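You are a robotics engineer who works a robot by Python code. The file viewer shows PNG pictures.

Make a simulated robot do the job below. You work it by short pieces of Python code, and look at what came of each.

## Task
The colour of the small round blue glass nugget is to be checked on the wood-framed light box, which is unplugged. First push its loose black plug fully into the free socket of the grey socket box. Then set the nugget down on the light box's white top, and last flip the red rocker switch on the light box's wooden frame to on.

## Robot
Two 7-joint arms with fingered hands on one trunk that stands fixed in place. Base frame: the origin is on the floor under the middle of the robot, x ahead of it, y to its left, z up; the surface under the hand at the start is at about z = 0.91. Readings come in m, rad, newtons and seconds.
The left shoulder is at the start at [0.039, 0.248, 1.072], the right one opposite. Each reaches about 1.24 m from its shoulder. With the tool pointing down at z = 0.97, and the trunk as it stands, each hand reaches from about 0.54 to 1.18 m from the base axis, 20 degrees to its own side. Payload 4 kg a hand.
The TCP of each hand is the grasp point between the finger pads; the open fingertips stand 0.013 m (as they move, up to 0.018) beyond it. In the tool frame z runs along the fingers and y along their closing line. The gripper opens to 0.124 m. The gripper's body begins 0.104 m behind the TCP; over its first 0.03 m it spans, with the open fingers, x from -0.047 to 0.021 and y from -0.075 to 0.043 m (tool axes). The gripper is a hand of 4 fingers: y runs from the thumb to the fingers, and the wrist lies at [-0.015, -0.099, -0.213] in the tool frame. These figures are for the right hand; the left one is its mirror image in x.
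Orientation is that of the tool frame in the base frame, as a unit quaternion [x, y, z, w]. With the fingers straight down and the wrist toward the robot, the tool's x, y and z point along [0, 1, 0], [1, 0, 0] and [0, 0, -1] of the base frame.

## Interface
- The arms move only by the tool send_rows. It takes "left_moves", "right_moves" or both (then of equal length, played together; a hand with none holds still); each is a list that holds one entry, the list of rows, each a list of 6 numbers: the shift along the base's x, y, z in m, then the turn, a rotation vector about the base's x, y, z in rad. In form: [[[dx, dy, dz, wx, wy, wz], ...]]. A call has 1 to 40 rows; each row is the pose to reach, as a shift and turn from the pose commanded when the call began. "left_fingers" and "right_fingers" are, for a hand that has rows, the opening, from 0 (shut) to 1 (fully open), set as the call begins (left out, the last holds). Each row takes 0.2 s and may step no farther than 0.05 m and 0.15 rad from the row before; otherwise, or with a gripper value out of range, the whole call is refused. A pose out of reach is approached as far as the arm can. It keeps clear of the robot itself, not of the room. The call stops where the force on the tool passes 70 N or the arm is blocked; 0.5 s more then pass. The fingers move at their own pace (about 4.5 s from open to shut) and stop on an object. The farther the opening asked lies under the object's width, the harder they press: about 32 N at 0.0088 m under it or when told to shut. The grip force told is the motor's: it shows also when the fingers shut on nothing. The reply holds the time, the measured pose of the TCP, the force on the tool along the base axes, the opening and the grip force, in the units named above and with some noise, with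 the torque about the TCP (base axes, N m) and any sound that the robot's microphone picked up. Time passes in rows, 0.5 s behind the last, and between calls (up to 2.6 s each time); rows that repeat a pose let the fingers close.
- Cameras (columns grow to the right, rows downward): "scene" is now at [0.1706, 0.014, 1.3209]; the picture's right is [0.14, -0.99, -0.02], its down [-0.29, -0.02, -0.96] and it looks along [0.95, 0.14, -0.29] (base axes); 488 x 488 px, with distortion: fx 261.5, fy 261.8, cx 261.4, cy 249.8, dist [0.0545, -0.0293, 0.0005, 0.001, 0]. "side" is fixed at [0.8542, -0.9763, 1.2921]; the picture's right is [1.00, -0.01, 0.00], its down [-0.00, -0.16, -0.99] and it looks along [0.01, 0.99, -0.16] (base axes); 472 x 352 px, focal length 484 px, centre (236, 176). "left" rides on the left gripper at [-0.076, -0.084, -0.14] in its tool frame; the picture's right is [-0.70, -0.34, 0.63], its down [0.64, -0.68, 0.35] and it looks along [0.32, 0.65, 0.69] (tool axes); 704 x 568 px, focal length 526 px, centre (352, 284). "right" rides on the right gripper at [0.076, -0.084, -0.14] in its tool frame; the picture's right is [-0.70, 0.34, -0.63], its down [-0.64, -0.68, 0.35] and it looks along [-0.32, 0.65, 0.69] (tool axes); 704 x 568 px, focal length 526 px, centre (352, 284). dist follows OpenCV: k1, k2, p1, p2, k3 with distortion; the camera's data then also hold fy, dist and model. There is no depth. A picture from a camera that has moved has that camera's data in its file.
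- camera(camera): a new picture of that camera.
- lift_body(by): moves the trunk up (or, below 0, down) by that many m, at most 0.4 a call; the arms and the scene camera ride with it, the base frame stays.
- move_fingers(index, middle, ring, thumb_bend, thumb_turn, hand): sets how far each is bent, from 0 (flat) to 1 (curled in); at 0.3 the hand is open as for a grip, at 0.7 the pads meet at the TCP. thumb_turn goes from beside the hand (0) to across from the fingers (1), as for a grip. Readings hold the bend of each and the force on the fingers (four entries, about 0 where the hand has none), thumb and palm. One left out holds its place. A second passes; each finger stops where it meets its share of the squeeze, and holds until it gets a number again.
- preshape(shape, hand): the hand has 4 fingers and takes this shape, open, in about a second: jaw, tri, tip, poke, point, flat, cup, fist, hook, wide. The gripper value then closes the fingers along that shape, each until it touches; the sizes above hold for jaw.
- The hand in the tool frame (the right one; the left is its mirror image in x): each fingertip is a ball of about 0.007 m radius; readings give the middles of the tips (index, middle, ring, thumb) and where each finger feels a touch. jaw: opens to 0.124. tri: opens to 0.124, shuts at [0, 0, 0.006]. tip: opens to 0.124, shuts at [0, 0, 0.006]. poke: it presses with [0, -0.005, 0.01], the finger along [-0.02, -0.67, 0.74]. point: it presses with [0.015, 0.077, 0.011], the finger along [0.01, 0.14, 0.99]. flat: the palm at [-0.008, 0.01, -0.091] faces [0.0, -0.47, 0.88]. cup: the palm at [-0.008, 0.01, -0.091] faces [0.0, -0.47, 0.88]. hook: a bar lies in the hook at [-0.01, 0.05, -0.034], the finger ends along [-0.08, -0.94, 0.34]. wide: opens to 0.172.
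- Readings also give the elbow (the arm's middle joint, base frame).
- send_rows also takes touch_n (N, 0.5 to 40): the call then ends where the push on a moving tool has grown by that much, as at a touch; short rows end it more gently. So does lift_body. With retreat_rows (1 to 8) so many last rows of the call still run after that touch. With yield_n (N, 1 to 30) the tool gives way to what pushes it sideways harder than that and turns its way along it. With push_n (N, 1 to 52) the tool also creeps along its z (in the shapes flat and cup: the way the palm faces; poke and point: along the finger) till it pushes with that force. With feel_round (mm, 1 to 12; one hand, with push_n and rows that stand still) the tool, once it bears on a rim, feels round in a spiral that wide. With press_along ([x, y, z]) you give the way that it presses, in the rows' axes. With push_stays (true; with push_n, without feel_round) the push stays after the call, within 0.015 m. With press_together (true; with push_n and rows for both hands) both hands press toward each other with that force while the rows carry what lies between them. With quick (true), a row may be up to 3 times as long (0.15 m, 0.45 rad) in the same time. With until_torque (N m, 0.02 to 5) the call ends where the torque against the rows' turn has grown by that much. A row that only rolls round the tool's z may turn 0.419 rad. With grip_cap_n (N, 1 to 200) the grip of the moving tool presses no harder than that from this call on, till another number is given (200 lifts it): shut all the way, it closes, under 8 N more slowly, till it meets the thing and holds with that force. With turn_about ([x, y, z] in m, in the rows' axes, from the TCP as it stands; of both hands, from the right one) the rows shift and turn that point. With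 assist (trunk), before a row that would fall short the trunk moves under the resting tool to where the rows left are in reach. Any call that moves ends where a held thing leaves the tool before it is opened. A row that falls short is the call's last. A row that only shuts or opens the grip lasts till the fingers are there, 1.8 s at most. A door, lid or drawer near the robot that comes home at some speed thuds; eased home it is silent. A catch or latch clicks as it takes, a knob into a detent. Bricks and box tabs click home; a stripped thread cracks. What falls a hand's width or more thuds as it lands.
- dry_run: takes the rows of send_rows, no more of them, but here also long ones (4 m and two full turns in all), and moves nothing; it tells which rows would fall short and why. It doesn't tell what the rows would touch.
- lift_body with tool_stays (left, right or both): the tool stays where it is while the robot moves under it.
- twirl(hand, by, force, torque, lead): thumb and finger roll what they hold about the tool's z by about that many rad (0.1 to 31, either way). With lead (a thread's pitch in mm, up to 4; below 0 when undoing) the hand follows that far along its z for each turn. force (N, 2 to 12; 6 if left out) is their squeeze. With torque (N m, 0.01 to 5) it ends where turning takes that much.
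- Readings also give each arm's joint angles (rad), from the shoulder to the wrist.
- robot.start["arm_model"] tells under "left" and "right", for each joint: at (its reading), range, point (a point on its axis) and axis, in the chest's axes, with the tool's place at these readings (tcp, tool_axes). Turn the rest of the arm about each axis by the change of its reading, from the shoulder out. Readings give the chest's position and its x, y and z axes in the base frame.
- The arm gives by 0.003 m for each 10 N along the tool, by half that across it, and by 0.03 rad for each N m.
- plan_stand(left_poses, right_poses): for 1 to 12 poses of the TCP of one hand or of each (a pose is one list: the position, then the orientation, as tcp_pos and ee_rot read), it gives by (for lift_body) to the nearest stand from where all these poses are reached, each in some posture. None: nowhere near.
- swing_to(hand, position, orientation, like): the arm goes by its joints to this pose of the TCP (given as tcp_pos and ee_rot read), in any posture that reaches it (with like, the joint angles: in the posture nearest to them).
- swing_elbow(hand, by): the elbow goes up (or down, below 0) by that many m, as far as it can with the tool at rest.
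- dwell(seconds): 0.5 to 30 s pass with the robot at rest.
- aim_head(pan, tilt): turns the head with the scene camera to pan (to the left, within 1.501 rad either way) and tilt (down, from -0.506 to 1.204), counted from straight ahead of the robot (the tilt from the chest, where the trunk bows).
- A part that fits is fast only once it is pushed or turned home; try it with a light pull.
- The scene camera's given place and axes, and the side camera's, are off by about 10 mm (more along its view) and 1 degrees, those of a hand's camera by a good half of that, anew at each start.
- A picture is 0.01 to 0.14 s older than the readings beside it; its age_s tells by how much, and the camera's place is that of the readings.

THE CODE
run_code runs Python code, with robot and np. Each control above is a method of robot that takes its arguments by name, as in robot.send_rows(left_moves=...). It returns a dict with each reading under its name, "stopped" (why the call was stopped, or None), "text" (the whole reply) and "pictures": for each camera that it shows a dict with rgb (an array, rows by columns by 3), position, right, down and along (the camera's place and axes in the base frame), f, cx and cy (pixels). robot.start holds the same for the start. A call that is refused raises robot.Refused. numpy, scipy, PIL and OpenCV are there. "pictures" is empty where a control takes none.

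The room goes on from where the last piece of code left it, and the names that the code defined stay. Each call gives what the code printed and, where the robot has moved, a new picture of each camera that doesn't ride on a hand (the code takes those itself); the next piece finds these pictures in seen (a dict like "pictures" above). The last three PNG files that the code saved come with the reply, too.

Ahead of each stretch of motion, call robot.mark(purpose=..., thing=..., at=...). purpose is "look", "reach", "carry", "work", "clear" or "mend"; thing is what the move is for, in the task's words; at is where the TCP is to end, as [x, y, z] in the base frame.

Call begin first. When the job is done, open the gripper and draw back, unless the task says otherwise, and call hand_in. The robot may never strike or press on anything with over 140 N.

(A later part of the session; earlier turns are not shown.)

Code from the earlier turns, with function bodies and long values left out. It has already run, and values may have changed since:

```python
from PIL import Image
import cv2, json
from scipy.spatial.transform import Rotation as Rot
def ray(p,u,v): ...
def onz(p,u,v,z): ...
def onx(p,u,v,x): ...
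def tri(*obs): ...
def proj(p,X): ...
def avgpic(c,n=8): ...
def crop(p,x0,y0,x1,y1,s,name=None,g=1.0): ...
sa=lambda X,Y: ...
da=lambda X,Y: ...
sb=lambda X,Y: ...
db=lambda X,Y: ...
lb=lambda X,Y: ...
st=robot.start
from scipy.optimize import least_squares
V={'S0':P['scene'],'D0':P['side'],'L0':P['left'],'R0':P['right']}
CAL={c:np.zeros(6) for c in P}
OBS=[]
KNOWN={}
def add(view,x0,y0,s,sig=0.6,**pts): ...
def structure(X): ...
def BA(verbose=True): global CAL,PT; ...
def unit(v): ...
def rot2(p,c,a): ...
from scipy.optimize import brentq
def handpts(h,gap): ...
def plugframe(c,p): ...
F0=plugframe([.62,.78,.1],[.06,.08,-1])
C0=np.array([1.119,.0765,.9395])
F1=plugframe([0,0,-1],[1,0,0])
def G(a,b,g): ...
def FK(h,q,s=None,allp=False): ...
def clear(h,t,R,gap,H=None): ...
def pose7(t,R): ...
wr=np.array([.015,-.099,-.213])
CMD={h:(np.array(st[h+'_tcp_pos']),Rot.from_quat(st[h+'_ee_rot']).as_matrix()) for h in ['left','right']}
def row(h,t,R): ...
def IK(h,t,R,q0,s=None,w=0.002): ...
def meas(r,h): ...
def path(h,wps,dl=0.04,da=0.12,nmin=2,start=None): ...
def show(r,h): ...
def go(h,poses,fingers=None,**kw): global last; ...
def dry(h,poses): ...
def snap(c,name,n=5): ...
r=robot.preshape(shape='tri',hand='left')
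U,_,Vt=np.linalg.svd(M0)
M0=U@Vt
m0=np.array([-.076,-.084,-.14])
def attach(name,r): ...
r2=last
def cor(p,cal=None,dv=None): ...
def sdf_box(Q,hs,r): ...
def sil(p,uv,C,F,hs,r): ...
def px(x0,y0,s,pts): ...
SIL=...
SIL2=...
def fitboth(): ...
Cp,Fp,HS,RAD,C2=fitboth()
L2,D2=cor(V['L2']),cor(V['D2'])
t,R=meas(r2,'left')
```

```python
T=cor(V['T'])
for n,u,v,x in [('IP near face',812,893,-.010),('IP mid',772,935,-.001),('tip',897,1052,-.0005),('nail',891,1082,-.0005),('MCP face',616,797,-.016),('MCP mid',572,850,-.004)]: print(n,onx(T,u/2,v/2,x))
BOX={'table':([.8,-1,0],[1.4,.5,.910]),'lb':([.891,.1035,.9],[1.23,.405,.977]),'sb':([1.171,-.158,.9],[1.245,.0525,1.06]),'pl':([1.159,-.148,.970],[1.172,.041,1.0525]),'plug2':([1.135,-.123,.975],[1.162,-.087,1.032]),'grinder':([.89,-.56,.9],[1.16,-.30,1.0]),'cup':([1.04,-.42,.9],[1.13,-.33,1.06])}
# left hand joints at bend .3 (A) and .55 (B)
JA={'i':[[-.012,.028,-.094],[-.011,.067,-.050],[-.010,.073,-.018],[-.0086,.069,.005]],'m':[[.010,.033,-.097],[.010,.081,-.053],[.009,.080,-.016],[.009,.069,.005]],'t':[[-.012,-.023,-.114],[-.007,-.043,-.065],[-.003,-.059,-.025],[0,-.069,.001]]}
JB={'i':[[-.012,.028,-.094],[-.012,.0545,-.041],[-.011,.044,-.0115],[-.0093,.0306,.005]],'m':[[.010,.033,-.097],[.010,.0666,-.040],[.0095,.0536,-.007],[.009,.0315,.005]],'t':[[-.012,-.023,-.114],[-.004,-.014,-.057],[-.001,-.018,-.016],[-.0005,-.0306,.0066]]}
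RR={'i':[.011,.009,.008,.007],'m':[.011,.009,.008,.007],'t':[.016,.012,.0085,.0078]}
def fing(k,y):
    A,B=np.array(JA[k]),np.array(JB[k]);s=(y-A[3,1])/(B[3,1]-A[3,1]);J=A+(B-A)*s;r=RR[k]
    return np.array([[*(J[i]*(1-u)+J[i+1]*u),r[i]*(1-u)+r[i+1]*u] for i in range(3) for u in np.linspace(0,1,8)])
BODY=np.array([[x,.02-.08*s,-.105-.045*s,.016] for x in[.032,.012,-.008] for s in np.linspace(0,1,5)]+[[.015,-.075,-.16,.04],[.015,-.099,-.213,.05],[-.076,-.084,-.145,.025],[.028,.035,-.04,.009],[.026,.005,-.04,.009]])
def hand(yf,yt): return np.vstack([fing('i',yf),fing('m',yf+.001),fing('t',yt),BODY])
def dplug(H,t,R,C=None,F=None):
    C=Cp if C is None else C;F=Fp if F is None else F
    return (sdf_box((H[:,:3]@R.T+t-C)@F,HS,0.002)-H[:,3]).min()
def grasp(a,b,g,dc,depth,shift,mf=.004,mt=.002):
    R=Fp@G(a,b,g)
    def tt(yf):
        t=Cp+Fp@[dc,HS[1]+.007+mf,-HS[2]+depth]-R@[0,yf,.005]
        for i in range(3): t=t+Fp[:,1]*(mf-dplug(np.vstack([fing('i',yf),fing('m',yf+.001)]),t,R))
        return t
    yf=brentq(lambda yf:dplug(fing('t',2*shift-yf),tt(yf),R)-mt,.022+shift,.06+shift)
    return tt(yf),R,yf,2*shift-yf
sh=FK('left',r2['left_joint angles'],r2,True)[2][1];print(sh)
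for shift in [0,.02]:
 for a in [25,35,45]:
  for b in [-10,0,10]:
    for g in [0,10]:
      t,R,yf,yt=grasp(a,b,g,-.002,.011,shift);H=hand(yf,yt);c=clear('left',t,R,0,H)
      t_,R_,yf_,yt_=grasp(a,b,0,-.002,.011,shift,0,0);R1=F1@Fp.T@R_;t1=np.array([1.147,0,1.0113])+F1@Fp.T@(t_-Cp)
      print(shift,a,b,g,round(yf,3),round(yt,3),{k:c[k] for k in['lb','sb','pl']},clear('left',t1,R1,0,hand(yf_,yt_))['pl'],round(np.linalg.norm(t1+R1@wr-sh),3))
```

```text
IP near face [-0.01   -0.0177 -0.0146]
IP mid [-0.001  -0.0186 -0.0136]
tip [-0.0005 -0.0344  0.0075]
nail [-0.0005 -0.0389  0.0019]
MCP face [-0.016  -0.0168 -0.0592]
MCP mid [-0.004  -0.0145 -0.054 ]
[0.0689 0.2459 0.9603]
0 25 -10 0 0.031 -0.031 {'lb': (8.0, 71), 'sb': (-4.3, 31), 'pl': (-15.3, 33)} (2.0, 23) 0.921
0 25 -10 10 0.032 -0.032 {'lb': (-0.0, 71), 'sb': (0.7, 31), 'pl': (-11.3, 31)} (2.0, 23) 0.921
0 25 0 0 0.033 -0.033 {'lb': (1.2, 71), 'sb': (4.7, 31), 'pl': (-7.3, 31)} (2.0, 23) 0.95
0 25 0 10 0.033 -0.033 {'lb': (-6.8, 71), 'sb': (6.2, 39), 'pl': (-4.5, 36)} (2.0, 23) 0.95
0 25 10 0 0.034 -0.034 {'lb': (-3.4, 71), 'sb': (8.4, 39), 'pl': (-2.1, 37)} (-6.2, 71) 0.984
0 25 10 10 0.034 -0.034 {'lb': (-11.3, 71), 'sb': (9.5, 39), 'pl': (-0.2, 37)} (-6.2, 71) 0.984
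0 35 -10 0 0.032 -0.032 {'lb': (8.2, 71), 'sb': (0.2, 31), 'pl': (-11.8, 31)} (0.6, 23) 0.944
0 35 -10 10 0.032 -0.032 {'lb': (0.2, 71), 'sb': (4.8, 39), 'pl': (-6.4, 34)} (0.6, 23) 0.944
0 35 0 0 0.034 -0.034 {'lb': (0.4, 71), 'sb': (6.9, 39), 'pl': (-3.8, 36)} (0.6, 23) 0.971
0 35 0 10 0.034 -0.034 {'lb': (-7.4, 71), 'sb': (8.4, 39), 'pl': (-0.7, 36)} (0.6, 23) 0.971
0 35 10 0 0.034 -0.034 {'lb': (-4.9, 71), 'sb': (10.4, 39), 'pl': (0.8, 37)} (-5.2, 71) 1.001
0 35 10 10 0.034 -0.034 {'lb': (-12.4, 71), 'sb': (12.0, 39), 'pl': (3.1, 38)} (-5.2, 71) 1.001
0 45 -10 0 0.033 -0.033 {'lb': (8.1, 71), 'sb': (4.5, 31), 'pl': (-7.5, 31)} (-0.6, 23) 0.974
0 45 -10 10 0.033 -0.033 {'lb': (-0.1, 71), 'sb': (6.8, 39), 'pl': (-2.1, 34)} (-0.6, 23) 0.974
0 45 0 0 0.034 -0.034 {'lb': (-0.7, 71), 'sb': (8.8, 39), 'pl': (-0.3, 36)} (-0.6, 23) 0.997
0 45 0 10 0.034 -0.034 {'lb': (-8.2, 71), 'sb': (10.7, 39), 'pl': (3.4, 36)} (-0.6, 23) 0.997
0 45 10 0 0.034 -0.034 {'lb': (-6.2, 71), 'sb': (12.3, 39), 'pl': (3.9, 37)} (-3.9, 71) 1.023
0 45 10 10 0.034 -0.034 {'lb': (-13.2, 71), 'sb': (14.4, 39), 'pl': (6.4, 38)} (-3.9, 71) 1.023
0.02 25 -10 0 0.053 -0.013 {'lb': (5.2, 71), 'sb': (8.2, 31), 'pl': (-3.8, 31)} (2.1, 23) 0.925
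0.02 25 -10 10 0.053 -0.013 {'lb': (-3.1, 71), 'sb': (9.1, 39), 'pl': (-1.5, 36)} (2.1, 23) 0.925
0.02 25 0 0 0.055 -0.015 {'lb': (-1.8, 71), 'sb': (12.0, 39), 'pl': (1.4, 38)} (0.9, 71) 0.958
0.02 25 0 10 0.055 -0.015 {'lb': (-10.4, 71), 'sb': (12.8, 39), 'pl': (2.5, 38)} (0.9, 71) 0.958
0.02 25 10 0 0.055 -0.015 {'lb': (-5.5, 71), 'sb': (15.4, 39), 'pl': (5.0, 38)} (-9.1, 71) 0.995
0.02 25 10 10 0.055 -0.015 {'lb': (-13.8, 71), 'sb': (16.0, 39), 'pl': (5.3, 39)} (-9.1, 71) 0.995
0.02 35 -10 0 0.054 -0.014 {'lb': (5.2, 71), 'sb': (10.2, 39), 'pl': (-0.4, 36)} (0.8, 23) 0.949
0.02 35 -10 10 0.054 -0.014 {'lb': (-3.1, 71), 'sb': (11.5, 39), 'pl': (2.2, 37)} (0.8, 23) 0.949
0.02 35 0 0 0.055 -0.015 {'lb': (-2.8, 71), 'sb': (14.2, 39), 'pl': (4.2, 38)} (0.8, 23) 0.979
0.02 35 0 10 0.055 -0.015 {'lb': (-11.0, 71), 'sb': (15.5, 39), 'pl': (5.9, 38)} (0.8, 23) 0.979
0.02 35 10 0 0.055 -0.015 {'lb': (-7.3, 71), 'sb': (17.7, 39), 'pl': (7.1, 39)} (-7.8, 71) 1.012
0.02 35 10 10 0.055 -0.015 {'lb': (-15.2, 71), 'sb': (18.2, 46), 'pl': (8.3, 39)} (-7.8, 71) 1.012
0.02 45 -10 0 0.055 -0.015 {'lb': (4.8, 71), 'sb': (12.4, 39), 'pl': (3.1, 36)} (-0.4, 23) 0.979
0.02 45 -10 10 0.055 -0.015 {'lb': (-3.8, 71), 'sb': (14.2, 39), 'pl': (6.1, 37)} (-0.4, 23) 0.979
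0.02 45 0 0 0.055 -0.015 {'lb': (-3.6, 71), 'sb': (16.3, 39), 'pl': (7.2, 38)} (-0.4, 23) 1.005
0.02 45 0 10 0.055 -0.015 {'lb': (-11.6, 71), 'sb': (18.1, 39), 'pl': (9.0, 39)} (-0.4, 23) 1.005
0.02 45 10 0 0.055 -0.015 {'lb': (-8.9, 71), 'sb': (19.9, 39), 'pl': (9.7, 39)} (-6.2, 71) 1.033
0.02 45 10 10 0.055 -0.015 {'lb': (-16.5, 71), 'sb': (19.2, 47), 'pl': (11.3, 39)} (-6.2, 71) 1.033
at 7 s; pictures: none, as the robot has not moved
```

```python
JB['t']=[[-.012,-.023,-.114],[-.004,-.015,-.057],[-.001,-.018,-.015],[-.0005,-.0315,.0066]]
for shift in [.016,.021]:
 for a in [32,38,44]:
  for b,g in [(-5,0),(-10,0),(-10,4),(-15,6),(0,-4)]:
   for dc,depth in [(-.002,.009)]:
      t,R,yf,yt=grasp(a,b,g,dc,depth,shift,.003,.002);H=hand(yf,yt);c=clear('left',t,R,0,H)
      t_,R_,yf_,yt_=grasp(a,b,0,dc,depth,shift,0,0);R1=F1@Fp.T@R_;t1=np.array([1.147,0,1.0113])+F1@Fp.T@(t_-Cp)
      tips=(H[[23,47,71],:3]@R.T+t-Cp)@Fp
      print(shift,a,b,g,round(yf,3),round(yt,3),{k:c[k] for k in['lb','sb','pl','table']},clear('left',t1,R1,0,hand(yf_,yt_))['pl'],round(np.linalg.norm(t1+R1@wr-sh),3),(tips*1000).round().tolist())
```

```text
0.016 32 -5 0 0.05 -0.018 {'lb': (1.5, 71), 'sb': (11.0, 39), 'pl': (0.1, 37), 'table': (21.7, 23)} (3.2, 23) 0.953 [[-10.0, 28.0, 2.0], [6.0, 29.0, -8.0], [-4.0, -39.0, -4.0]]
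0.016 32 -10 0 0.049 -0.017 {'lb': (5.7, 71), 'sb': (9.0, 39), 'pl': (-2.6, 36), 'table': (21.7, 23)} (3.2, 23) 0.938 [[-10.0, 28.0, 2.0], [6.0, 29.0, -8.0], [-7.0, -37.0, -9.0]]
0.016 32 -10 4 0.049 -0.017 {'lb': (2.4, 71), 'sb': (9.5, 39), 'pl': (-1.6, 36), 'table': (21.7, 23)} (3.2, 23) 0.938 [[-10.0, 28.0, 2.0], [6.0, 30.0, -8.0], [-2.0, -36.0, -9.0]]
0.016 32 -15 6 0.047 -0.015 {'lb': (5.3, 71), 'sb': (7.8, 39), 'pl': (-4.2, 35), 'table': (21.6, 23)} (3.1, 23) 0.925 [[-10.0, 28.0, 2.0], [6.0, 31.0, -7.0], [-3.0, -33.0, -13.0]]
0.016 32 0 -4 0.051 -0.019 {'lb': (1.1, 71), 'sb': (12.7, 39), 'pl': (1.8, 38), 'table': (21.7, 23)} (3.2, 23) 0.969 [[-10.0, 28.0, 2.0], [6.0, 28.0, -8.0], [-6.0, -42.0, 0.0]]
0.016 38 -5 0 0.05 -0.018 {'lb': (1.0, 71), 'sb': (12.3, 39), 'pl': (2.0, 37), 'table': (21.0, 23)} (2.4, 23) 0.968 [[-9.0, 28.0, 3.0], [5.0, 29.0, -8.0], [-4.0, -41.0, -4.0]]
0.016 38 -10 0 0.049 -0.017 {'lb': (5.6, 71), 'sb': (10.3, 39), 'pl': (-0.6, 36), 'table': (21.0, 23)} (2.4, 23) 0.955 [[-9.0, 28.0, 3.0], [5.0, 29.0, -8.0], [-7.0, -38.0, -9.0]]
0.016 38 -10 4 0.049 -0.017 {'lb': (2.2, 71), 'sb': (10.8, 39), 'pl': (0.5, 37), 'table': (21.0, 23)} (2.4, 23) 0.955 [[-9.0, 28.0, 3.0], [5.0, 30.0, -8.0], [-3.0, -38.0, -9.0]]
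0.016 38 -15 6 0.048 -0.016 {'lb': (5.4, 71), 'sb': (9.0, 39), 'pl': (-1.9, 36), 'table': (20.9, 23)} (2.4, 23) 0.942 [[-9.0, 28.0, 3.0], [5.0, 31.0, -8.0], [-4.0, -34.0, -12.0]]
0.016 38 0 -4 0.051 -0.019 {'lb': (0.5, 71), 'sb': (13.9, 39), 'pl': (3.4, 38), 'table': (21.0, 23)} (2.4, 23) 0.983 [[-9.0, 28.0, 3.0], [5.0, 28.0, -8.0], [-5.0, -43.0, 0.0]]
0.016 44 -5 0 0.051 -0.019 {'lb': (0.5, 71), 'sb': (13.6, 39), 'pl': (4.0, 37), 'table': (20.3, 23)} (1.7, 23) 0.986 [[-8.0, 28.0, 3.0], [5.0, 29.0, -9.0], [-4.0, -42.0, -4.0]]
0.016 44 -10 0 0.05 -0.018 {'lb': (5.2, 71), 'sb': (11.6, 39), 'pl': (1.4, 36), 'table': (20.3, 23)} (1.7, 23) 0.973 [[-8.0, 28.0, 3.0], [5.0, 29.0, -9.0], [-8.0, -40.0, -8.0]]
0.016 44 -10 4 0.05 -0.018 {'lb': (1.8, 71), 'sb': (12.1, 39), 'pl': (2.6, 37), 'table': (20.3, 23)} (1.7, 23) 0.973 [[-8.0, 28.0, 3.0], [5.0, 30.0, -9.0], [-3.0, -39.0, -8.0]]
0.016 44 -15 6 0.049 -0.017 {'lb': (5.1, 71), 'sb': (10.4, 39), 'pl': (0.4, 36), 'table': (20.3, 23)} (1.7, 23) 0.962 [[-8.0, 28.0, 3.0], [5.0, 30.0, -9.0], [-5.0, -36.0, -12.0]]
0.016 44 0 -4 0.051 -0.019 {'lb': (-0.1, 71), 'sb': (15.0, 39), 'pl': (5.0, 38), 'table': (20.4, 23)} (1.7, 23) 0.999 [[-8.0, 28.0, 3.0], [5.0, 28.0, -9.0], [-5.0, -43.0, -0.0]]
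0.021 32 -5 0 0.055 -0.013 {'lb': (0.5, 71), 'sb': (12.8, 39), 'pl': (2.1, 38), 'table': (21.7, 23)} (3.2, 23) 0.955 [[-10.0, 28.0, 2.0], [6.0, 29.0, -8.0], [-4.0, -41.0, -4.0]]
0.021 32 -10 0 0.054 -0.012 {'lb': (4.9, 71), 'sb': (10.8, 39), 'pl': (-0.5, 37), 'table': (21.7, 23)} (3.2, 23) 0.94 [[-10.0, 28.0, 2.0], [6.0, 29.0, -8.0], [-6.0, -38.0, -9.0]]
0.021 32 -10 4 0.054 -0.012 {'lb': (1.5, 71), 'sb': (11.2, 39), 'pl': (0.3, 37), 'table': (21.7, 23)} (3.2, 23) 0.94 [[-10.0, 28.0, 2.0], [6.0, 30.0, -8.0], [-2.0, -37.0, -9.0]]
0.021 32 -15 6 0.053 -0.011 {'lb': (4.4, 71), 'sb': (9.4, 39), 'pl': (-1.9, 36), 'table': (21.7, 23)} (3.2, 23) 0.926 [[-10.0, 28.0, 2.0], [6.0, 31.0, -7.0], [-2.0, -34.0, -13.0]]
0.021 32 0 -4 0.056 -0.014 {'lb': (0.3, 71), 'sb': (14.5, 39), 'pl': (3.6, 38), 'table': (21.6, 71)} (2.9, 71) 0.971 [[-9.0, 28.0, 2.0], [6.0, 28.0, -8.0], [-5.0, -43.0, 1.0]]
0.021 38 -5 0 0.056 -0.014 {'lb': (0.0, 71), 'sb': (14.2, 39), 'pl': (3.8, 38), 'table': (21.0, 23)} (2.5, 23) 0.97 [[-9.0, 28.0, 3.0], [5.0, 29.0, -8.0], [-4.0, -42.0, -4.0]]
0.021 38 -10 0 0.055 -0.013 {'lb': (4.6, 71), 'sb': (12.1, 39), 'pl': (1.4, 37), 'table': (21.0, 23)} (2.4, 23) 0.956 [[-9.0, 28.0, 3.0], [5.0, 29.0, -8.0], [-7.0, -39.0, -8.0]]
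0.021 38 -10 4 0.055 -0.013 {'lb': (1.2, 71), 'sb': (12.6, 39), 'pl': (2.4, 37), 'table': (21.0, 23)} (2.4, 23) 0.956 [[-9.0, 28.0, 3.0], [5.0, 30.0, -8.0], [-2.0, -39.0, -8.0]]
0.021 38 -15 6 0.053 -0.011 {'lb': (4.4, 71), 'sb': (10.8, 39), 'pl': (0.3, 36), 'table': (21.0, 23)} (2.4, 23) 0.943 [[-9.0, 28.0, 3.0], [5.0, 31.0, -8.0], [-3.0, -35.0, -12.0]]
0.021 38 0 -4 0.057 -0.015 {'lb': (-0.3, 71), 'sb': (15.8, 39), 'pl': (5.2, 38), 'table': (21.1, 23)} (2.5, 23) 0.985 [[-9.0, 28.0, 3.0], [5.0, 28.0, -8.0], [-5.0, -43.0, 1.0]]
0.021 44 -5 0 0.056 -0.014 {'lb': (-0.4, 71), 'sb': (15.5, 39), 'pl': (5.6, 38), 'table': (20.4, 23)} (1.8, 23) 0.987 [[-8.0, 28.0, 3.0], [5.0, 29.0, -9.0], [-4.0, -43.0, -4.0]]
0.021 44 -10 0 0.056 -0.014 {'lb': (4.2, 71), 'sb': (13.5, 39), 'pl': (3.5, 37), 'table': (20.4, 23)} (1.8, 23) 0.974 [[-8.0, 28.0, 3.0], [5.0, 29.0, -9.0], [-8.0, -41.0, -8.0]]
0.021 44 -10 4 0.056 -0.014 {'lb': (0.7, 71), 'sb': (14.1, 39), 'pl': (4.6, 37), 'table': (20.4, 23)} (1.8, 23) 0.974 [[-8.0, 28.0, 3.0], [5.0, 30.0, -9.0], [-3.0, -40.0, -8.0]]
0.021 44 -15 6 0.054 -0.012 {'lb': (4.1, 71), 'sb': (12.2, 39), 'pl': (2.6, 36), 'table': (20.4, 23)} (1.7, 23) 0.962 [[-8.0, 28.0, 3.0], [5.0, 30.0, -9.0], [-5.0, -37.0, -12.0]]
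0.021 44 0 -4 0.057 -0.015 {'lb': (-0.8, 71), 'sb': (16.9, 39), 'pl': (6.6, 39), 'table': (20.4, 23)} (1.8, 23) 1.001 [[-8.0, 28.0, 3.0], [5.0, 28.0, -9.0], [-5.0, -44.0, 1.0]]
at 7 s; pictures: none, as the robot has not moved
```

```python
from scipy.optimize import linprog
def fing(k,y,n=8):
    A,B=np.array(JA[k]),np.array(JB[k]);s=(y-A[3,1])/(B[3,1]-A[3,1]);J=A+(B-A)*s;r=RR[k]
    if k=='t' and s>1: J[1:,2]=B[1:,2]
    if k=='t': n=n
    return np.array([[*(J[i]*(1-u)+J[i+1]*u),r[i]*(1-u)+r[i+1]*u] for i in range(3) for u in np.linspace(0,1,n)])*MIR
MIR=np.array([1,1,1,1.])
def hand(yf,yt): return np.vstack([fing('i',yf),fing('m',yf+.001),fing('t',yt),BODY*MIR])
def contacts(t,R,yf,yt):
    out=[]
    for k,y in [('i',yf),('m',yf),('t',yt)]:
        H=fing(k,y,40);Q=(H[:,:3]@R.T+t-Cp)@Fp;i=(sdf_box(Q,HS,.002)-H[:,3]).argmin()
        c=np.clip(Q[i],-HS+.002,HS-.002);n=unit(c-Q[i]);out.append((c-.002*n,n))
    return out
def feas(cs,mu,Wr,N=30):
    cols=[];nrm=[]
    for j,(c,n) in enumerate(cs):
        u=unit(np.cross(n,[1,0,.1]));v=np.cross(n,u)
        for th in np.linspace(0,2*np.pi,12,endpoint=False):
            f=n+mu*(np.cos(th)*u+np.sin(th)*v);cols.append(np.r_[f,np.cross(c,f)*50]);nrm.append(1. if j<2 else 0)
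    return linprog(np.zeros(len(cols)),A_eq=np.vstack([np.array(cols).T,nrm]),b_eq=np.r_[-Wr[:3],-Wr[3:]*50,N],bounds=(0,None)).status==0
def needmu(cs,Wr):
    lo,hi=0,3
    for i in range(8):
        m=(lo+hi)/2
        if feas(cs,m,Wr): hi=m
        else: lo=m
    return round(hi,2)
def wrench(f,p): return np.r_[f,np.cross(p,f)]
WS=[np.zeros(6),wrench([3,0,-8],[0,0,.031]),wrench([-3,0,-8],[0,0,.031]),wrench([0,3,-8],[0,0,.031]),wrench([0,-3,-8],[0,0,.031]),wrench([0,0,-20],[0,0,.031])]
for h in ['left','right']:
 MIR[0]=1 if h=='left' else -1
 for shift in [0,.02]:
  for a in [20,30,40]:
   for b,dc,depth in [(-5,0,.007),(-10,0,.009),(-15,.003,.011)]:
      t,R,yf,yt=grasp(a,b,0,dc,depth,shift,.003,.002);H=hand(yf,yt);c=clear('left',t,R,0,H)
      t_,R_,yf_,yt_=grasp(a,b,0,dc,depth,shift,0,0);R1=F1@Fp.T@R_;t1=np.array([1.147,0,1.0113])+F1@Fp.T@(t_-Cp)
      cs=contacts(t_,R_,yf_,yt_);s_=sh*[1,MIR[0],1];w_=wr*MIR[:3]
      print(h,shift,a,b,[c[k][0] for k in['lb','pl']],round(np.linalg.norm(t+R@w_-s_),3),round(np.linalg.norm(t1+R1@w_-s_),3),(cs[2][0]*1000).round(),cs[2][1].round(2),[needmu(cs,W) for W in WS])
MIR[0]=1
```

```text
left 0 20 -5 [4.2, -15.1] 0.969 0.922 [ -5. -18. -11.] [0.   0.75 0.66] [0.54, 0.56, 0.48, 0.5, 0.33, 0.29]
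left 0 20 -10 [6.6, -14.4] 0.987 0.909 [ -6. -18. -11.] [0.   0.7  0.72] [0.55, 0.6, 0.52, 0.52, 0.38, 0.32]
left 0 20 -15 [6.9, -15.6] 1.007 0.898 [ -4. -17. -11.] [0.   0.64 0.77] [0.59, 0.57, 0.59, 0.53, 0.41, 0.3]
left 0 30 -5 [4.0, -10.4] 0.95 0.941 [ -8. -18. -11.] [0.   0.72 0.7 ] [0.53, 0.66, 0.52, 0.52, 0.39, 0.4]
left 0 30 -10 [6.9, -14.8] 0.968 0.929 [ -9. -17. -11.] [0.   0.68 0.73] [0.52, 0.71, 0.54, 0.52, 0.48, 0.45]
left 0 30 -15 [7.7, -15.8] 0.987 0.919 [ -8. -17. -12.] [0.   0.59 0.81] [0.61, 0.7, 0.66, 0.57, 0.53, 0.4]
left 0 40 -5 [3.4, -6.3] 0.933 0.966 [-12. -17. -11.] [0.   0.67 0.74] [0.59, 0.77, 0.63, 0.59, 0.56, 0.56]
left 0 40 -10 [6.8, -10.4] 0.95 0.956 [-14. -17. -12.] [0.   0.61 0.79] [0.63, 0.84, 0.62, 0.63, 0.67, 0.68]
left 0 40 -15 [8.0, -13.5] 0.969 0.947 [-13. -17. -12.] [0.   0.55 0.84] [0.69, 0.87, 0.75, 0.66, 0.74, 0.63]
left 0.02 20 -5 [3.9, -3.8] 0.951 0.928 [ -5. -18. -11.] [0.   0.74 0.67] [0.56, 0.56, 0.49, 0.53, 0.34, 0.3]
left 0.02 20 -10 [6.4, -7.9] 0.969 0.914 [ -6. -17. -11.] [0.   0.64 0.77] [0.66, 0.61, 0.57, 0.61, 0.43, 0.39]
left 0.02 20 -15 [6.8, -14.1] 0.989 0.901 [ -4. -17. -12.] [0.   0.58 0.82] [0.69, 0.59, 0.66, 0.63, 0.47, 0.39]
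left 0.02 30 -5 [3.6, -1.1] 0.932 0.947 [ -7. -18. -11.] [0.   0.7  0.72] [0.56, 0.66, 0.55, 0.55, 0.39, 0.39]
left 0.02 30 -10 [6.7, -3.3] 0.949 0.934 [ -9. -17. -12.] [0.   0.61 0.79] [0.63, 0.71, 0.61, 0.62, 0.48, 0.46]
left 0.02 30 -15 [7.5, -9.0] 0.969 0.922 [ -7. -17. -12.] [0.   0.58 0.82] [0.64, 0.7, 0.68, 0.61, 0.52, 0.42]
left 0.02 40 -5 [3.0, 1.6] 0.914 0.972 [-11. -17. -11.] [0.   0.67 0.74] [0.59, 0.76, 0.64, 0.59, 0.54, 0.53]
left 0.02 40 -10 [6.5, -0.1] 0.931 0.961 [-13. -17. -12.] [0.   0.58 0.82] [0.7, 0.84, 0.67, 0.69, 0.67, 0.67]
left 0.02 40 -15 [7.8, -4.5] 0.95 0.95 [-12. -17. -12.] [0.   0.51 0.86] [0.76, 0.87, 0.77, 0.71, 0.73, 0.62]
right 0 20 -5 [3.6, -6.2] 0.972 0.891 [ -4. -18. -11.] [0.   0.76 0.66] [0.54, 0.53, 0.47, 0.5, 0.32, 0.27]
right 0 20 -10 [6.1, -10.2] 0.982 0.89 [ -4. -18. -11.] [0.   0.7  0.71] [0.56, 0.56, 0.52, 0.53, 0.36, 0.29]
right 0 20 -15 [6.3, -15.0] 0.996 0.89 [ -2. -17. -11.] [0.   0.65 0.76] [0.57, 0.54, 0.59, 0.53, 0.39, 0.28]
right 0 30 -5 [3.7, -1.3] 0.942 0.916 [ -6. -18. -11.] [0.   0.74 0.68] [0.5, 0.61, 0.5, 0.49, 0.34, 0.33]
right 0 30 -10 [6.6, -5.5] 0.951 0.915 [ -8. -17. -11.] [0.   0.67 0.75] [0.55, 0.67, 0.55, 0.53, 0.43, 0.39]
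right 0 30 -15 [7.4, -11.4] 0.964 0.916 [ -6. -17. -12.] [0.   0.62 0.79] [0.56, 0.66, 0.63, 0.53, 0.48, 0.35]
right 0 40 -5 [3.4, 2.2] 0.915 0.946 [ -9. -18. -11.] [0.   0.7  0.71] [0.52, 0.7, 0.62, 0.52, 0.48, 0.45]
right 0 40 -10 [6.7, -0.8] 0.923 0.946 [-12. -17. -12.] [0.   0.61 0.8 ] [0.63, 0.8, 0.63, 0.63, 0.61, 0.59]
right 0 40 -15 [7.9, -6.8] 0.935 0.948 [-11. -17. -12.] [0.   0.58 0.82] [0.63, 0.8, 0.71, 0.6, 0.66, 0.53]
right 0.02 20 -5 [2.9, 5.1] 0.96 0.886 [ -4. -18. -11.] [0.   0.72 0.69] [0.6, 0.55, 0.52, 0.56, 0.38, 0.32]
right 0.02 20 -10 [5.4, 1.8] 0.97 0.883 [ -5. -17. -11.] [0.   0.67 0.75] [0.62, 0.59, 0.55, 0.57, 0.41, 0.34]
right 0.02 20 -15 [5.8, -3.9] 0.983 0.881 [ -3. -17. -12.] [0.   0.55 0.84] [0.75, 0.62, 0.69, 0.68, 0.53, 0.41]
right 0.02 30 -5 [2.8, 7.0] 0.929 0.911 [ -7. -17. -11.] [0.   0.67 0.74] [0.61, 0.64, 0.57, 0.59, 0.42, 0.4]
right 0.02 30 -10 [5.9, 4.7] 0.938 0.909 [ -8. -17. -11.] [0.   0.63 0.77] [0.61, 0.69, 0.6, 0.59, 0.46, 0.42]
right 0.02 30 -15 [6.8, 0.6] 0.95 0.908 [ -7. -17. -12.] [0.   0.53 0.85] [0.7, 0.69, 0.71, 0.66, 0.53, 0.46]
right 0.02 40 -5 [2.3, 8.6] 0.902 0.941 [-11. -17. -12.] [0.  0.6 0.8] [0.7, 0.76, 0.7, 0.69, 0.54, 0.53]
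right 0.02 40 -10 [5.8, 7.2] 0.909 0.941 [-13. -17. -12.] [0.   0.54 0.84] [0.75, 0.84, 0.7, 0.74, 0.66, 0.66]
right 0.02 40 -15 [7.1, 3.7] 0.92 0.941 [-12. -17. -12.] [0.   0.47 0.88] [0.83, 0.86, 0.82, 0.77, 0.71, 0.6]
at 7 s; pictures: none, as the robot has not moved
```

```python
print(clear('left',*CMD['left'],0,hand(.069,-.01)))
r3=robot.move_fingers(hand='left',index=0.31,middle=0.31,thumb_bend=0.76);show(r3,'left')
snap('left','L3');snap('side','D3');snap('scene','S3');attach('L3',r3)
crop(V['L3'],0,0,704,568,2,'a.png',0.7)
crop(V['D3'],280,150,400,275,10,'b.png',0.8)
```

```text
{'table': (105.6, 71), 'lb': (67.1, 71), 'sb': (37.8, 47), 'pl': (25.8, 47), 'plug2': (57.2, 15), 'grinder': (262.3, 7), 'cup': (283.8, 7)}
t 8.4 stopped: None
   tcp_pos [1.0691, 0.0353, 1.0301]
   ee_rot [0.877, 0.368, 0.295, -0.087]
   wrist_force [-0.2, 0.5, -0.5]
   moment [0.0, 0.0, -0.01]
   grip_width 0.0464
   gripper_force 0.1
   bend [0.31, 0.31, 0.95, 0.75, 1.0]
   finger forces [0.0, 0.1, 0.0, 0.0, 0.0, 0.0]
   fingertips [[-0.0087, 0.0684, 0.0045], [0.0089, 0.0669, 0.0049], [0.0244, -0.0094, -0.0667], [-0.0052, 0.0063, 0.006]]
   joint angles [2.086, 0.274, -1.447, 1.066, 1.108, -1.103, -0.108]
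   elbow [0.5627, 0.3529, 1.083]
at 8 s; pictures: scene, side, a.png, b.png
```

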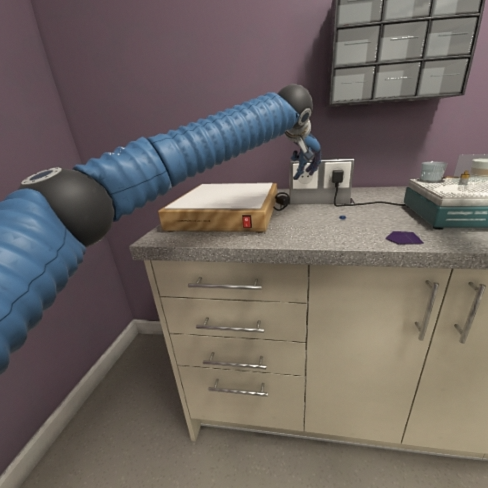

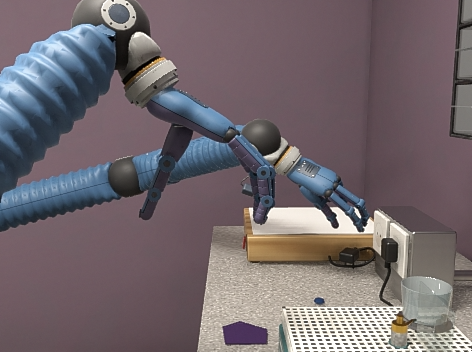

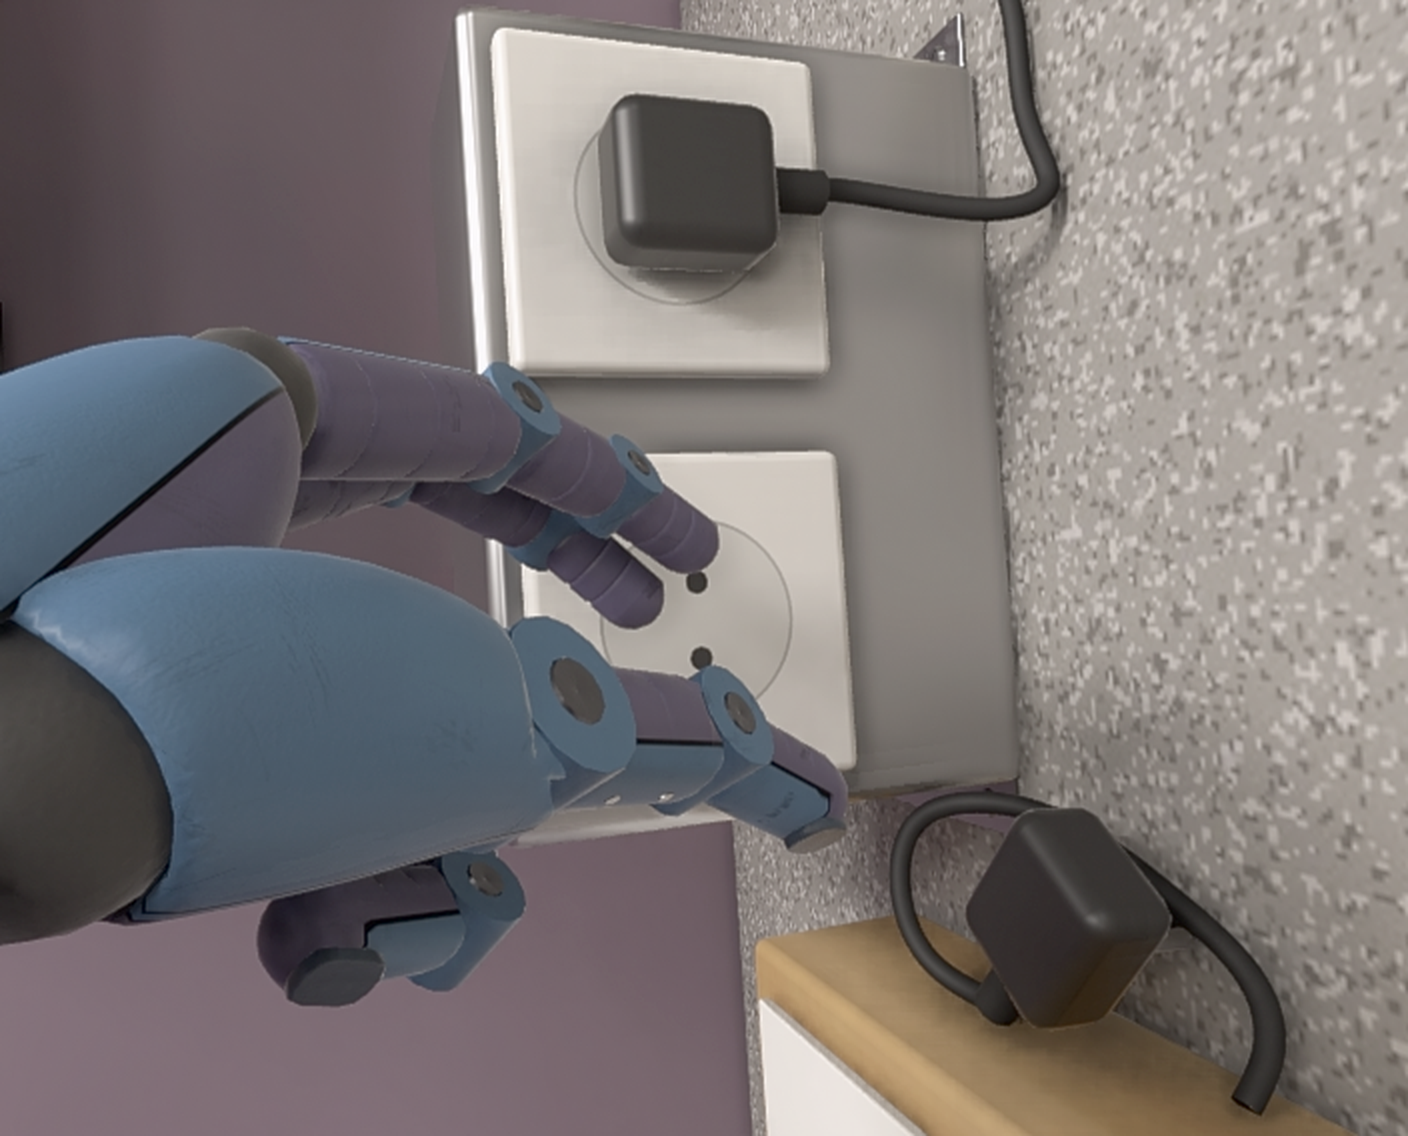

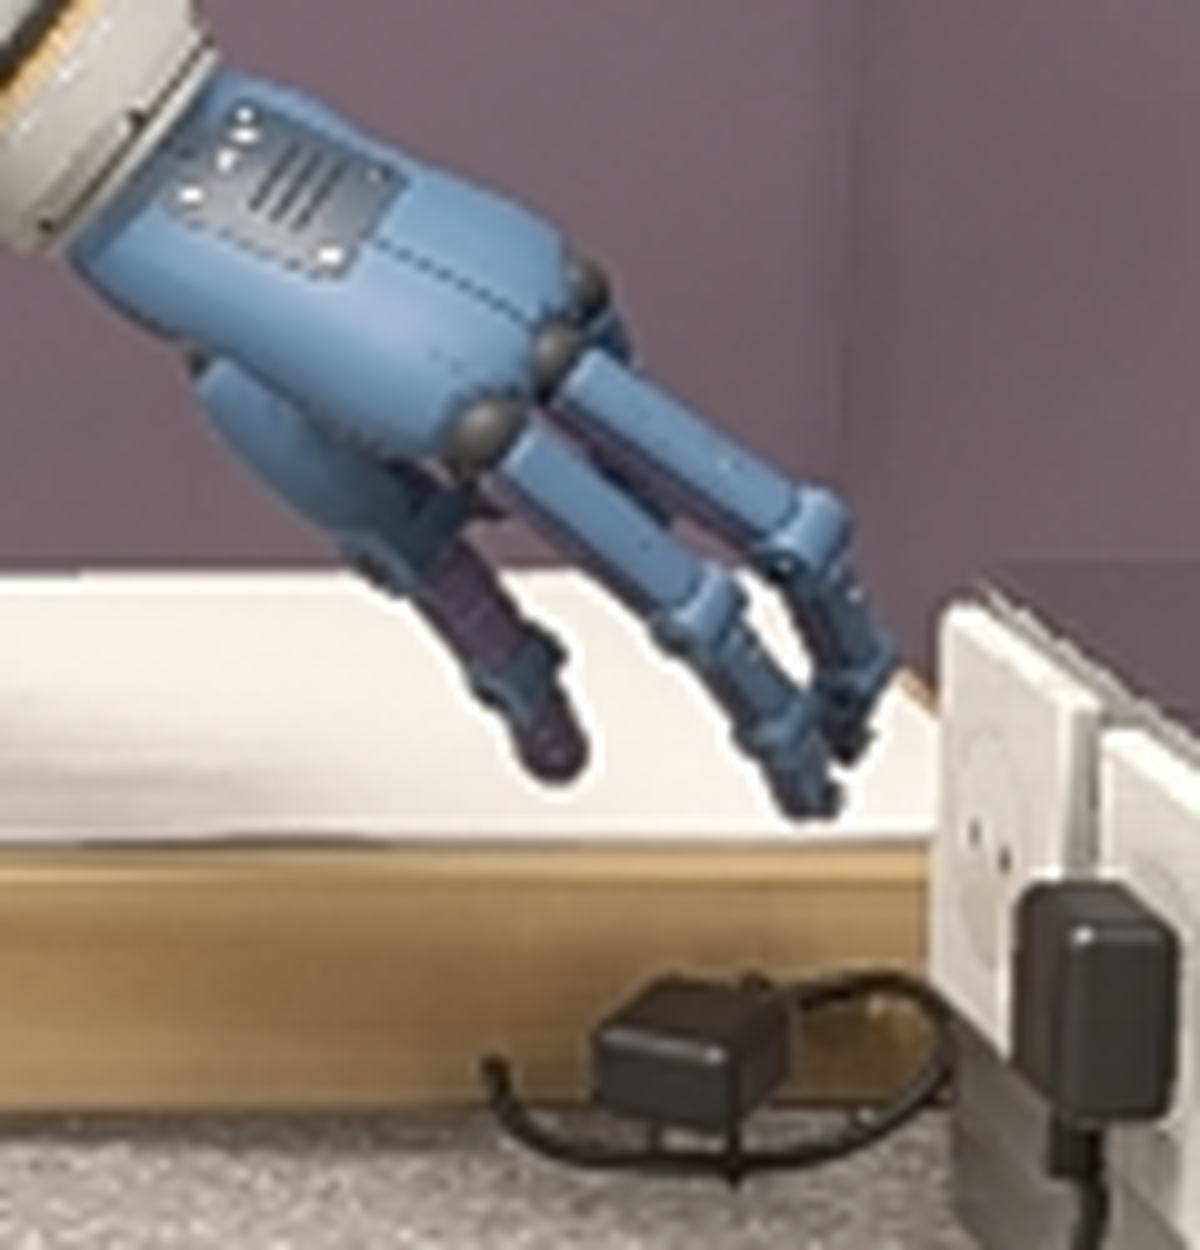

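```python
def blob(p,u,v,rad=8):
    g=p['rgb'].astype(float).mean(2);u0,v0=int(u),int(v);a=g[v0-rad:v0+rad+1,u0-rad:u0+rad+1]
    a=cv2.resize(a,None,fx=8,fy=8,interpolation=cv2.INTER_CUBIC);th=(np.percentile(a,85)+a[a.shape[0]//2,a.shape[1]//2])/2
    dt=cv2.distanceTransform((a<th).astype(np.uint8),cv2.DIST_L2,5);n=a.shape[0];dt[:n//4]=0;dt[-n//4:]=0
    yy,xx=np.nonzero(dt>dt.max()-3);return u0-rad+(xx.mean()+.5)/8,v0-rad+(yy.mean()+.5)/8,dt.max()/8
b1=blob(V['L3'],350.5,328.5);b2=blob(V['L3'],348,291);print(b1,b2)
print('given-tcp based',[(V[k]['given']-V[k]['position']) for k in ['L0','L1','L2','L3']])
add('L3',0,0,1,sig=.4,h1=b1[:2],h2=b2[:2])
add('L3',0,0,2,sig=1,wBR=(760,999),p2TR=(495,27),p2BR=(809,62),p1BL=(857,768))
for i,o in enumerate(OBS):
    if o[0]=='L2': OBS[i]=(*o[:4],o[4]*2.5)
BA()
L3,D3=cor(V['L3']),cor(V['D3']);t,R=meas(r3,'left');T=cor(V['T'])
for n,a,b in [('tIP',(712,745),(520,672)),('tMCP',(548,735),(425,545)),('ttip',(812,795),(552,748)),('iPIP',(507,432),(700,612)),('iDIP',(620,488),(778,735)),('mPIP',(410,465),(808,535)),('mDIP',(550,522),(855,678))]:
    X,e=tri((L3,a[0]/2,a[1]/2),(D3,280+b[0]/10,150+b[1]/10));print(n,R.T@(X-t),e)
def edges(p,uv,nrm,w=3):
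    from scipy.ndimage import map_coordinates,gaussian_filter
    g=gaussian_filter(p['rgb'].astype(float).mean(2),.6);s=np.arange(-w,w+.01,.1);out=[];ok=[]
    for a,n in zip(uv,nrm):
        pr=map_coordinates(g,[a[1]+s*n[1]-.5,a[0]+s*n[0]-.5],order=3,mode='nearest');d=np.gradient(pr,.1);i=d.argmax()
        out.append(a+s[i]*n);ok.append(d[i]>10 and 0<i<len(s)-1)
    return np.array(out),np.array(ok)
SPH=np.array([unit(v) for v in np.random.RandomState(0).randn(1500,3)])
def outline(p,C,F,n=90):
    Q=np.sign(SPH)*(HS-RAD)+SPH*RAD;uv=proj(p,Q@F.T+C).astype(np.float32);h=cv2.convexHull(uv)[:,0].astype(float);h=np.vstack([h,h[:1]])
    s=np.r_[0,np.cumsum(np.linalg.norm(np.diff(h,axis=0),axis=1))];u=np.linspace(0,s[-1],n,endpoint=False)
    o=np.stack([np.interp(u,s,h[:,0]),np.interp(u,s,h[:,1])],1);tn=np.roll(o,-1,0)-np.roll(o,1,0);nr=np.stack([tn[:,1],-tn[:,0]],1);nr/=np.linalg.norm(nr,axis=1)[:,None]
    if ((o-o.mean(0))*nr).sum()<0: nr=-nr
    return o,nr
o,nr=outline(L3,Cp,Fp);e,ok=edges(L3,o,nr,5);SIL.pop('L2');SIL['L3']=e[ok]
o2,nr=outline(L3,C2,F1);e2,ok2=edges(L3,o2,nr,5);SIL2.pop('L2');SIL2['L3']=e2[ok2]
def fitboth():
    def un(x): return C0+x[:3],Rot.from_rotvec(x[3:6]).as_matrix()@F0,x[6:9],x[9],x[10:13]
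    def f(x):
        C,F,hs,r,C2=un(x)
        return np.concatenate([sil(cor(V[v]),uv,C,F,hs,r)*(1 if v=='L3' else .5) for v,uv in SIL.items()]+[sil(cor(V[v]),uv,C2,F1,hs,r)*(1 if v=='L3' else .5) for v,uv in SIL2.items()])
    s=least_squares(f,np.r_[np.zeros(6),.02,.018,.012,.006,1.147,-.105,1.011],x_scale=.01,jac='3-point',loss='cauchy',f_scale=.5);print(np.median(np.abs(s.fun)));return un(s.x)
Cp,Fp,HS,RAD,C2=fitboth();print(Cp,'\n',Fp,'\n',HS*2,RAD,C2)
def overlay(p,box,s,name,sets,g=.6):
    im=np.array(crop(p,*box,s,None,g))
    for uv,col in sets:
        for a in np.atleast_2d(uv): cv2.circle(im,(int((a[0]-box[0])*s),int((a[1]-box[1])*s)),2,col,-1)
    Image.fromarray(im).save(name)
overlay(L3,(430,370,660,568),5,'a.png',[(outline(L3,Cp,Fp)[0],(0,255,0)),(SIL['L3'],(255,0,0))])
```

```text
(np.float64(350.88292253521126), np.float64(329.3336267605634), np.float32(5.3691864)) (np.float64(348.36607142857144), np.float64(291.0327380952381), np.float32(5.3684115))
given-tcp based [array([-0.0004, -0.0029,  0.0004]), array([-0.0007, -0.0012,  0.0003]), array([-0.0008,  0.0014, -0.0002]), array([0.0008, 0.0005, 0.0004])]
scene [-0.0023  0.0064  0.0055 -0.014  -0.0083 -0.0009] [0.0028 0.0023 0.0031 0.0029 0.0033 0.0034]
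side [-0.0018 -0.0009  0.0035 -0.0011  0.0033  0.0023] [0.0019 0.0017 0.0031 0.0019 0.0021 0.0022]
left [-0.004  -0.0027  0.0064  0.0084  0.0014  0.0023] [0.0006 0.0007 0.0015 0.0021 0.0019 0.0019]
right [ 0.0015 -0.0049  0.0094 -0.0077  0.0009 -0.0109] [0.0015 0.0016 0.0041 0.0062 0.0054 0.0054]
h1 [1.1593 0.0099 1.0092] [0.0017 0.0005 0.0007]
h2 [ 1.1594 -0.0091  1.0092] [0.0017 0.0005 0.0007]
nug [ 1.0168 -0.1114  0.9135] [0.0015 0.0021 0.0014]
p1BL [1.1605 0.0418 0.968 ] [0.0016 0.0007 0.0008]
p1TL [1.1604 0.0418 1.0506] [0.0016 0.0008 0.0008]
p2BR [ 1.1618 -0.1463  0.9679] [0.0014 0.0009 0.0008]
p2TR [ 1.1619 -0.146   1.0507] [0.0014 0.0009 0.0007]
swI [0.8808 0.1552 0.937 ] [0.0033 0.0008 0.0034]
swO [0.8818 0.1549 0.9528] [0.0032 0.0007 0.0032]
wBL [1.2161 0.3919 0.9768] [0.0022 0.0016 0.001 ]
wBR [1.2167 0.1187 0.9772] [0.0022 0.001  0.001 ]
wFL [0.9029 0.3915 0.9767] [0.0014 0.0012 0.001 ]
wFR [0.9033 0.1185 0.9769] [0.0013 0.0007 0.001 ]
[('L1', 'wBL', [-2.6, -1.6]), ('L2', 'h1', [3.5, 0.3])]
tIP [-0.0066  0.0096 -0.019 ] [0.0005, 0.0005]
tMCP [-0.0059  0.0009 -0.055 ] [0.0004, 0.0004]
ttip [-0.006   0.0068  0.0058] [0.0009, 0.0009]
iPIP [-0.0096  0.0654 -0.0472] [0.001, 0.001]
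iDIP [-0.0097  0.0716 -0.0151] [0.0005, 0.0005]
mPIP [ 0.0124  0.0798 -0.0484] [0.0014, 0.0014]
mDIP [ 0.0084  0.0804 -0.0145] [0.0006, 0.0006]
0.16452757122428635
[1.1177 0.0735 0.9398] 
 [[ 0.6103  0.7907  0.0485]
 [ 0.7845 -0.6118  0.1011]
 [ 0.1096 -0.0236 -0.9937]] 
 [0.0396 0.0357 0.0237] 0.006157848997818726 [ 1.1473 -0.1041  1.0095]
at 8 s; pictures: a.png
```

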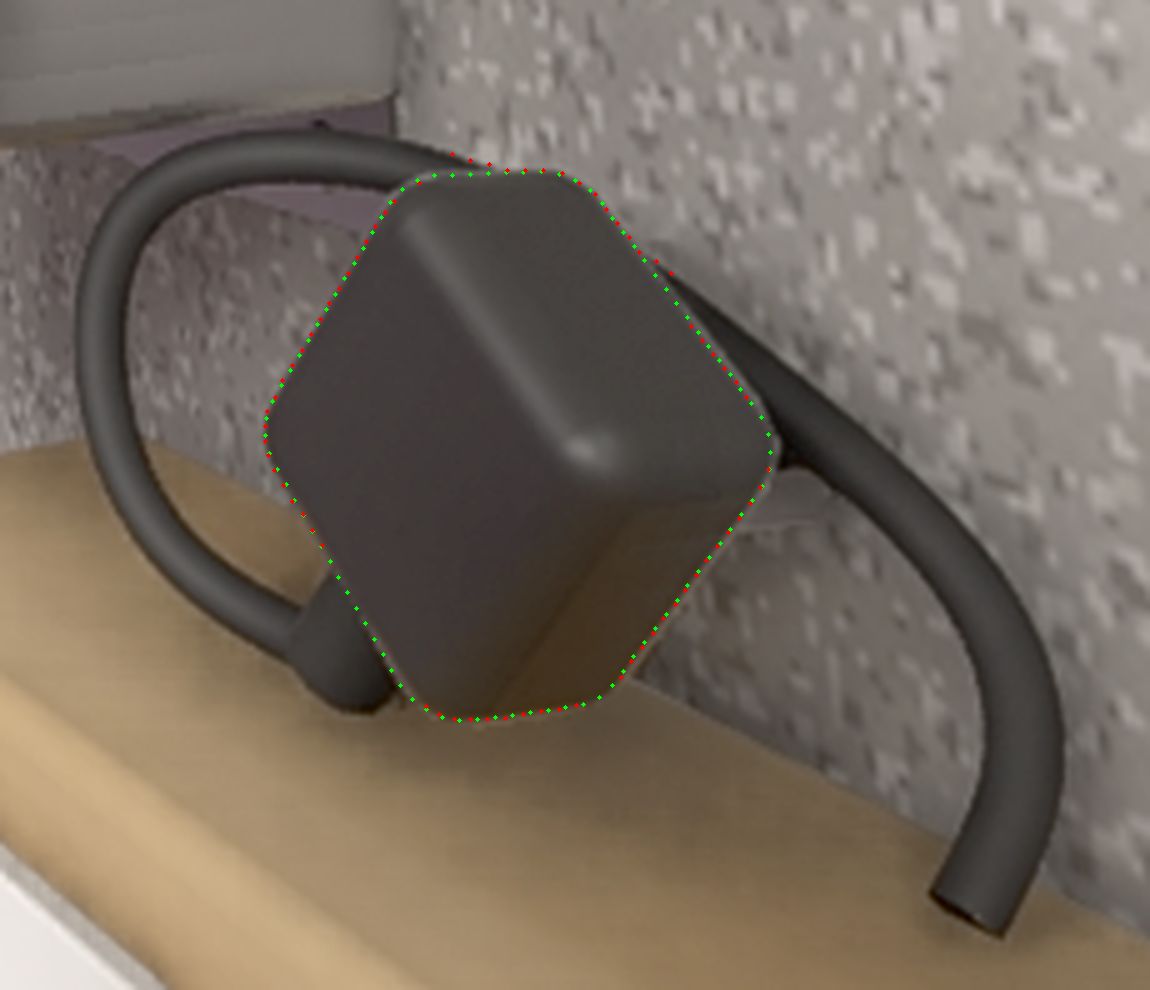

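```python
JA['i']=[[-.012,.028,-.094],[-.010,.066,-.048],[-.010,.072,-.016],[-.0086,.069,.005]]
JA['m']=[[.010,.033,-.097],[.011,.081,-.050],[.009,.082,-.015],[.009,.069,.005]]
JC=np.array([[-.012,-.023,-.114],[-.006,.001,-.055],[-.0062,.0096,-.019],[-.0052,.0063,.006]])
def thumbC(dy=0,n=8):
    J=JC+np.outer([0,.3,.7,1],[-.3*dy,dy,0]);r=RR['t']
    return np.array([[*(J[i]*(1-u)+J[i+1]*u),r[i]*(1-u)+r[i+1]*u] for i in range(3) for u in np.linspace(0,1,n)])
def handC(yf=.068,dy=0): return np.vstack([fing('i',yf),fing('m',yf-.001),thumbC(dy),BODY])
BOX['pl']=([1.159,-.147,.968],[1.172,.042,1.051]);BOX['lb']=([.891,.104,.9],[1.23,.405,.977])
CS=np.array([1.1473,.0004,1.0092])
H=handC()
def grasp2(a,b,dc,depth,mt):
    R=Fp@G(a,b,0);t=Cp+Fp@[dc,0,-HS[2]+depth]-R@[-.002,.037,.0055]
    for i in range(3): t=t-Fp[:,1]*(mt-dplug(thumbC(),t,R))
    return t,R
for a in [15,20,25,30]:
  for b in [-3,0,4]:
    t,R=grasp2(a,b,0,.012,.003);c=clear('left',t,R,0,H);R1=F1@Fp.T@R;t1=CS+F1@Fp.T@(t-Cp)
    print(a,b,{k:c[k] for k in['lb','sb','pl']},round(dplug(H[:48],t,R)*1000,1),round(np.linalg.norm(t+R@wr-sh),3),round(np.linalg.norm(t1+R1@wr-sh),3),clear('left',t1,R1,0,handC(.062,.003))['pl'],((H[[23,47,71],:3]@R.T+t-Cp)@Fp*1000).round().tolist())
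```

```text
15 -3 {'lb': (6.3, 71), 'sb': (7.7, 39), 'pl': (-1.9, 35)} 4.7 0.947 0.938 (2.0, 23) [[-6.0, 31.0, 3.0], [11.0, 30.0, -2.0], [-3.0, -31.0, -0.0]]
15 0 {'lb': (6.1, 71), 'sb': (8.7, 39), 'pl': (-0.5, 37)} 5.1 0.937 0.948 (2.2, 71) [[-7.0, 31.0, 1.0], [10.0, 30.0, -3.0], [-3.0, -31.0, 1.0]]
15 4 {'lb': (5.0, 91), 'sb': (9.9, 39), 'pl': (0.8, 38)} 5.7 0.925 0.962 (0.4, 71) [[-7.0, 32.0, -1.0], [10.0, 31.0, -5.0], [-2.0, -30.0, 4.0]]
20 -3 {'lb': (6.1, 71), 'sb': (9.0, 39), 'pl': (-1.0, 37)} 4.5 0.937 0.944 (1.5, 23) [[-6.0, 30.0, 3.0], [11.0, 29.0, -3.0], [-3.0, -31.0, 0.0]]
20 0 {'lb': (5.9, 71), 'sb': (10.0, 39), 'pl': (0.1, 38)} 5.0 0.928 0.954 (1.9, 71) [[-6.0, 31.0, 2.0], [10.0, 30.0, -4.0], [-3.0, -31.0, 2.0]]
20 4 {'lb': (5.6, 71), 'sb': (11.3, 39), 'pl': (1.2, 38)} 5.7 0.916 0.968 (0.1, 71) [[-7.0, 32.0, -0.0], [9.0, 31.0, -6.0], [-2.0, -30.0, 4.0]]
25 -3 {'lb': (6.0, 71), 'sb': (10.2, 39), 'pl': (0.3, 37)} 4.3 0.927 0.952 (1.0, 23) [[-6.0, 30.0, 4.0], [10.0, 29.0, -4.0], [-3.0, -31.0, 0.0]]
25 0 {'lb': (5.7, 71), 'sb': (11.2, 39), 'pl': (0.9, 38)} 5.0 0.918 0.961 (1.6, 71) [[-6.0, 31.0, 2.0], [10.0, 30.0, -5.0], [-3.0, -31.0, 2.0]]
25 4 {'lb': (5.3, 71), 'sb': (12.7, 39), 'pl': (2.1, 39)} 5.6 0.906 0.975 (-0.2, 71) [[-7.0, 31.0, 1.0], [9.0, 30.0, -7.0], [-2.0, -30.0, 4.0]]
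30 -3 {'lb': (5.8, 71), 'sb': (11.5, 39), 'pl': (1.8, 38)} 4.1 0.918 0.962 (0.5, 23) [[-5.0, 30.0, 4.0], [10.0, 29.0, -4.0], [-3.0, -32.0, 1.0]]
30 0 {'lb': (5.4, 71), 'sb': (12.6, 39), 'pl': (2.4, 38)} 4.7 0.908 0.971 (1.3, 71) [[-6.0, 31.0, 3.0], [9.0, 30.0, -6.0], [-3.0, -31.0, 2.0]]
30 4 {'lb': (4.9, 71), 'sb': (14.2, 39), 'pl': (3.1, 39)} 5.5 0.897 0.983 (-0.4, 71) [[-7.0, 31.0, 1.0], [8.0, 30.0, -8.0], [-1.0, -30.0, 4.0]]
at 8 s; pictures: none, as the robot has not moved
```

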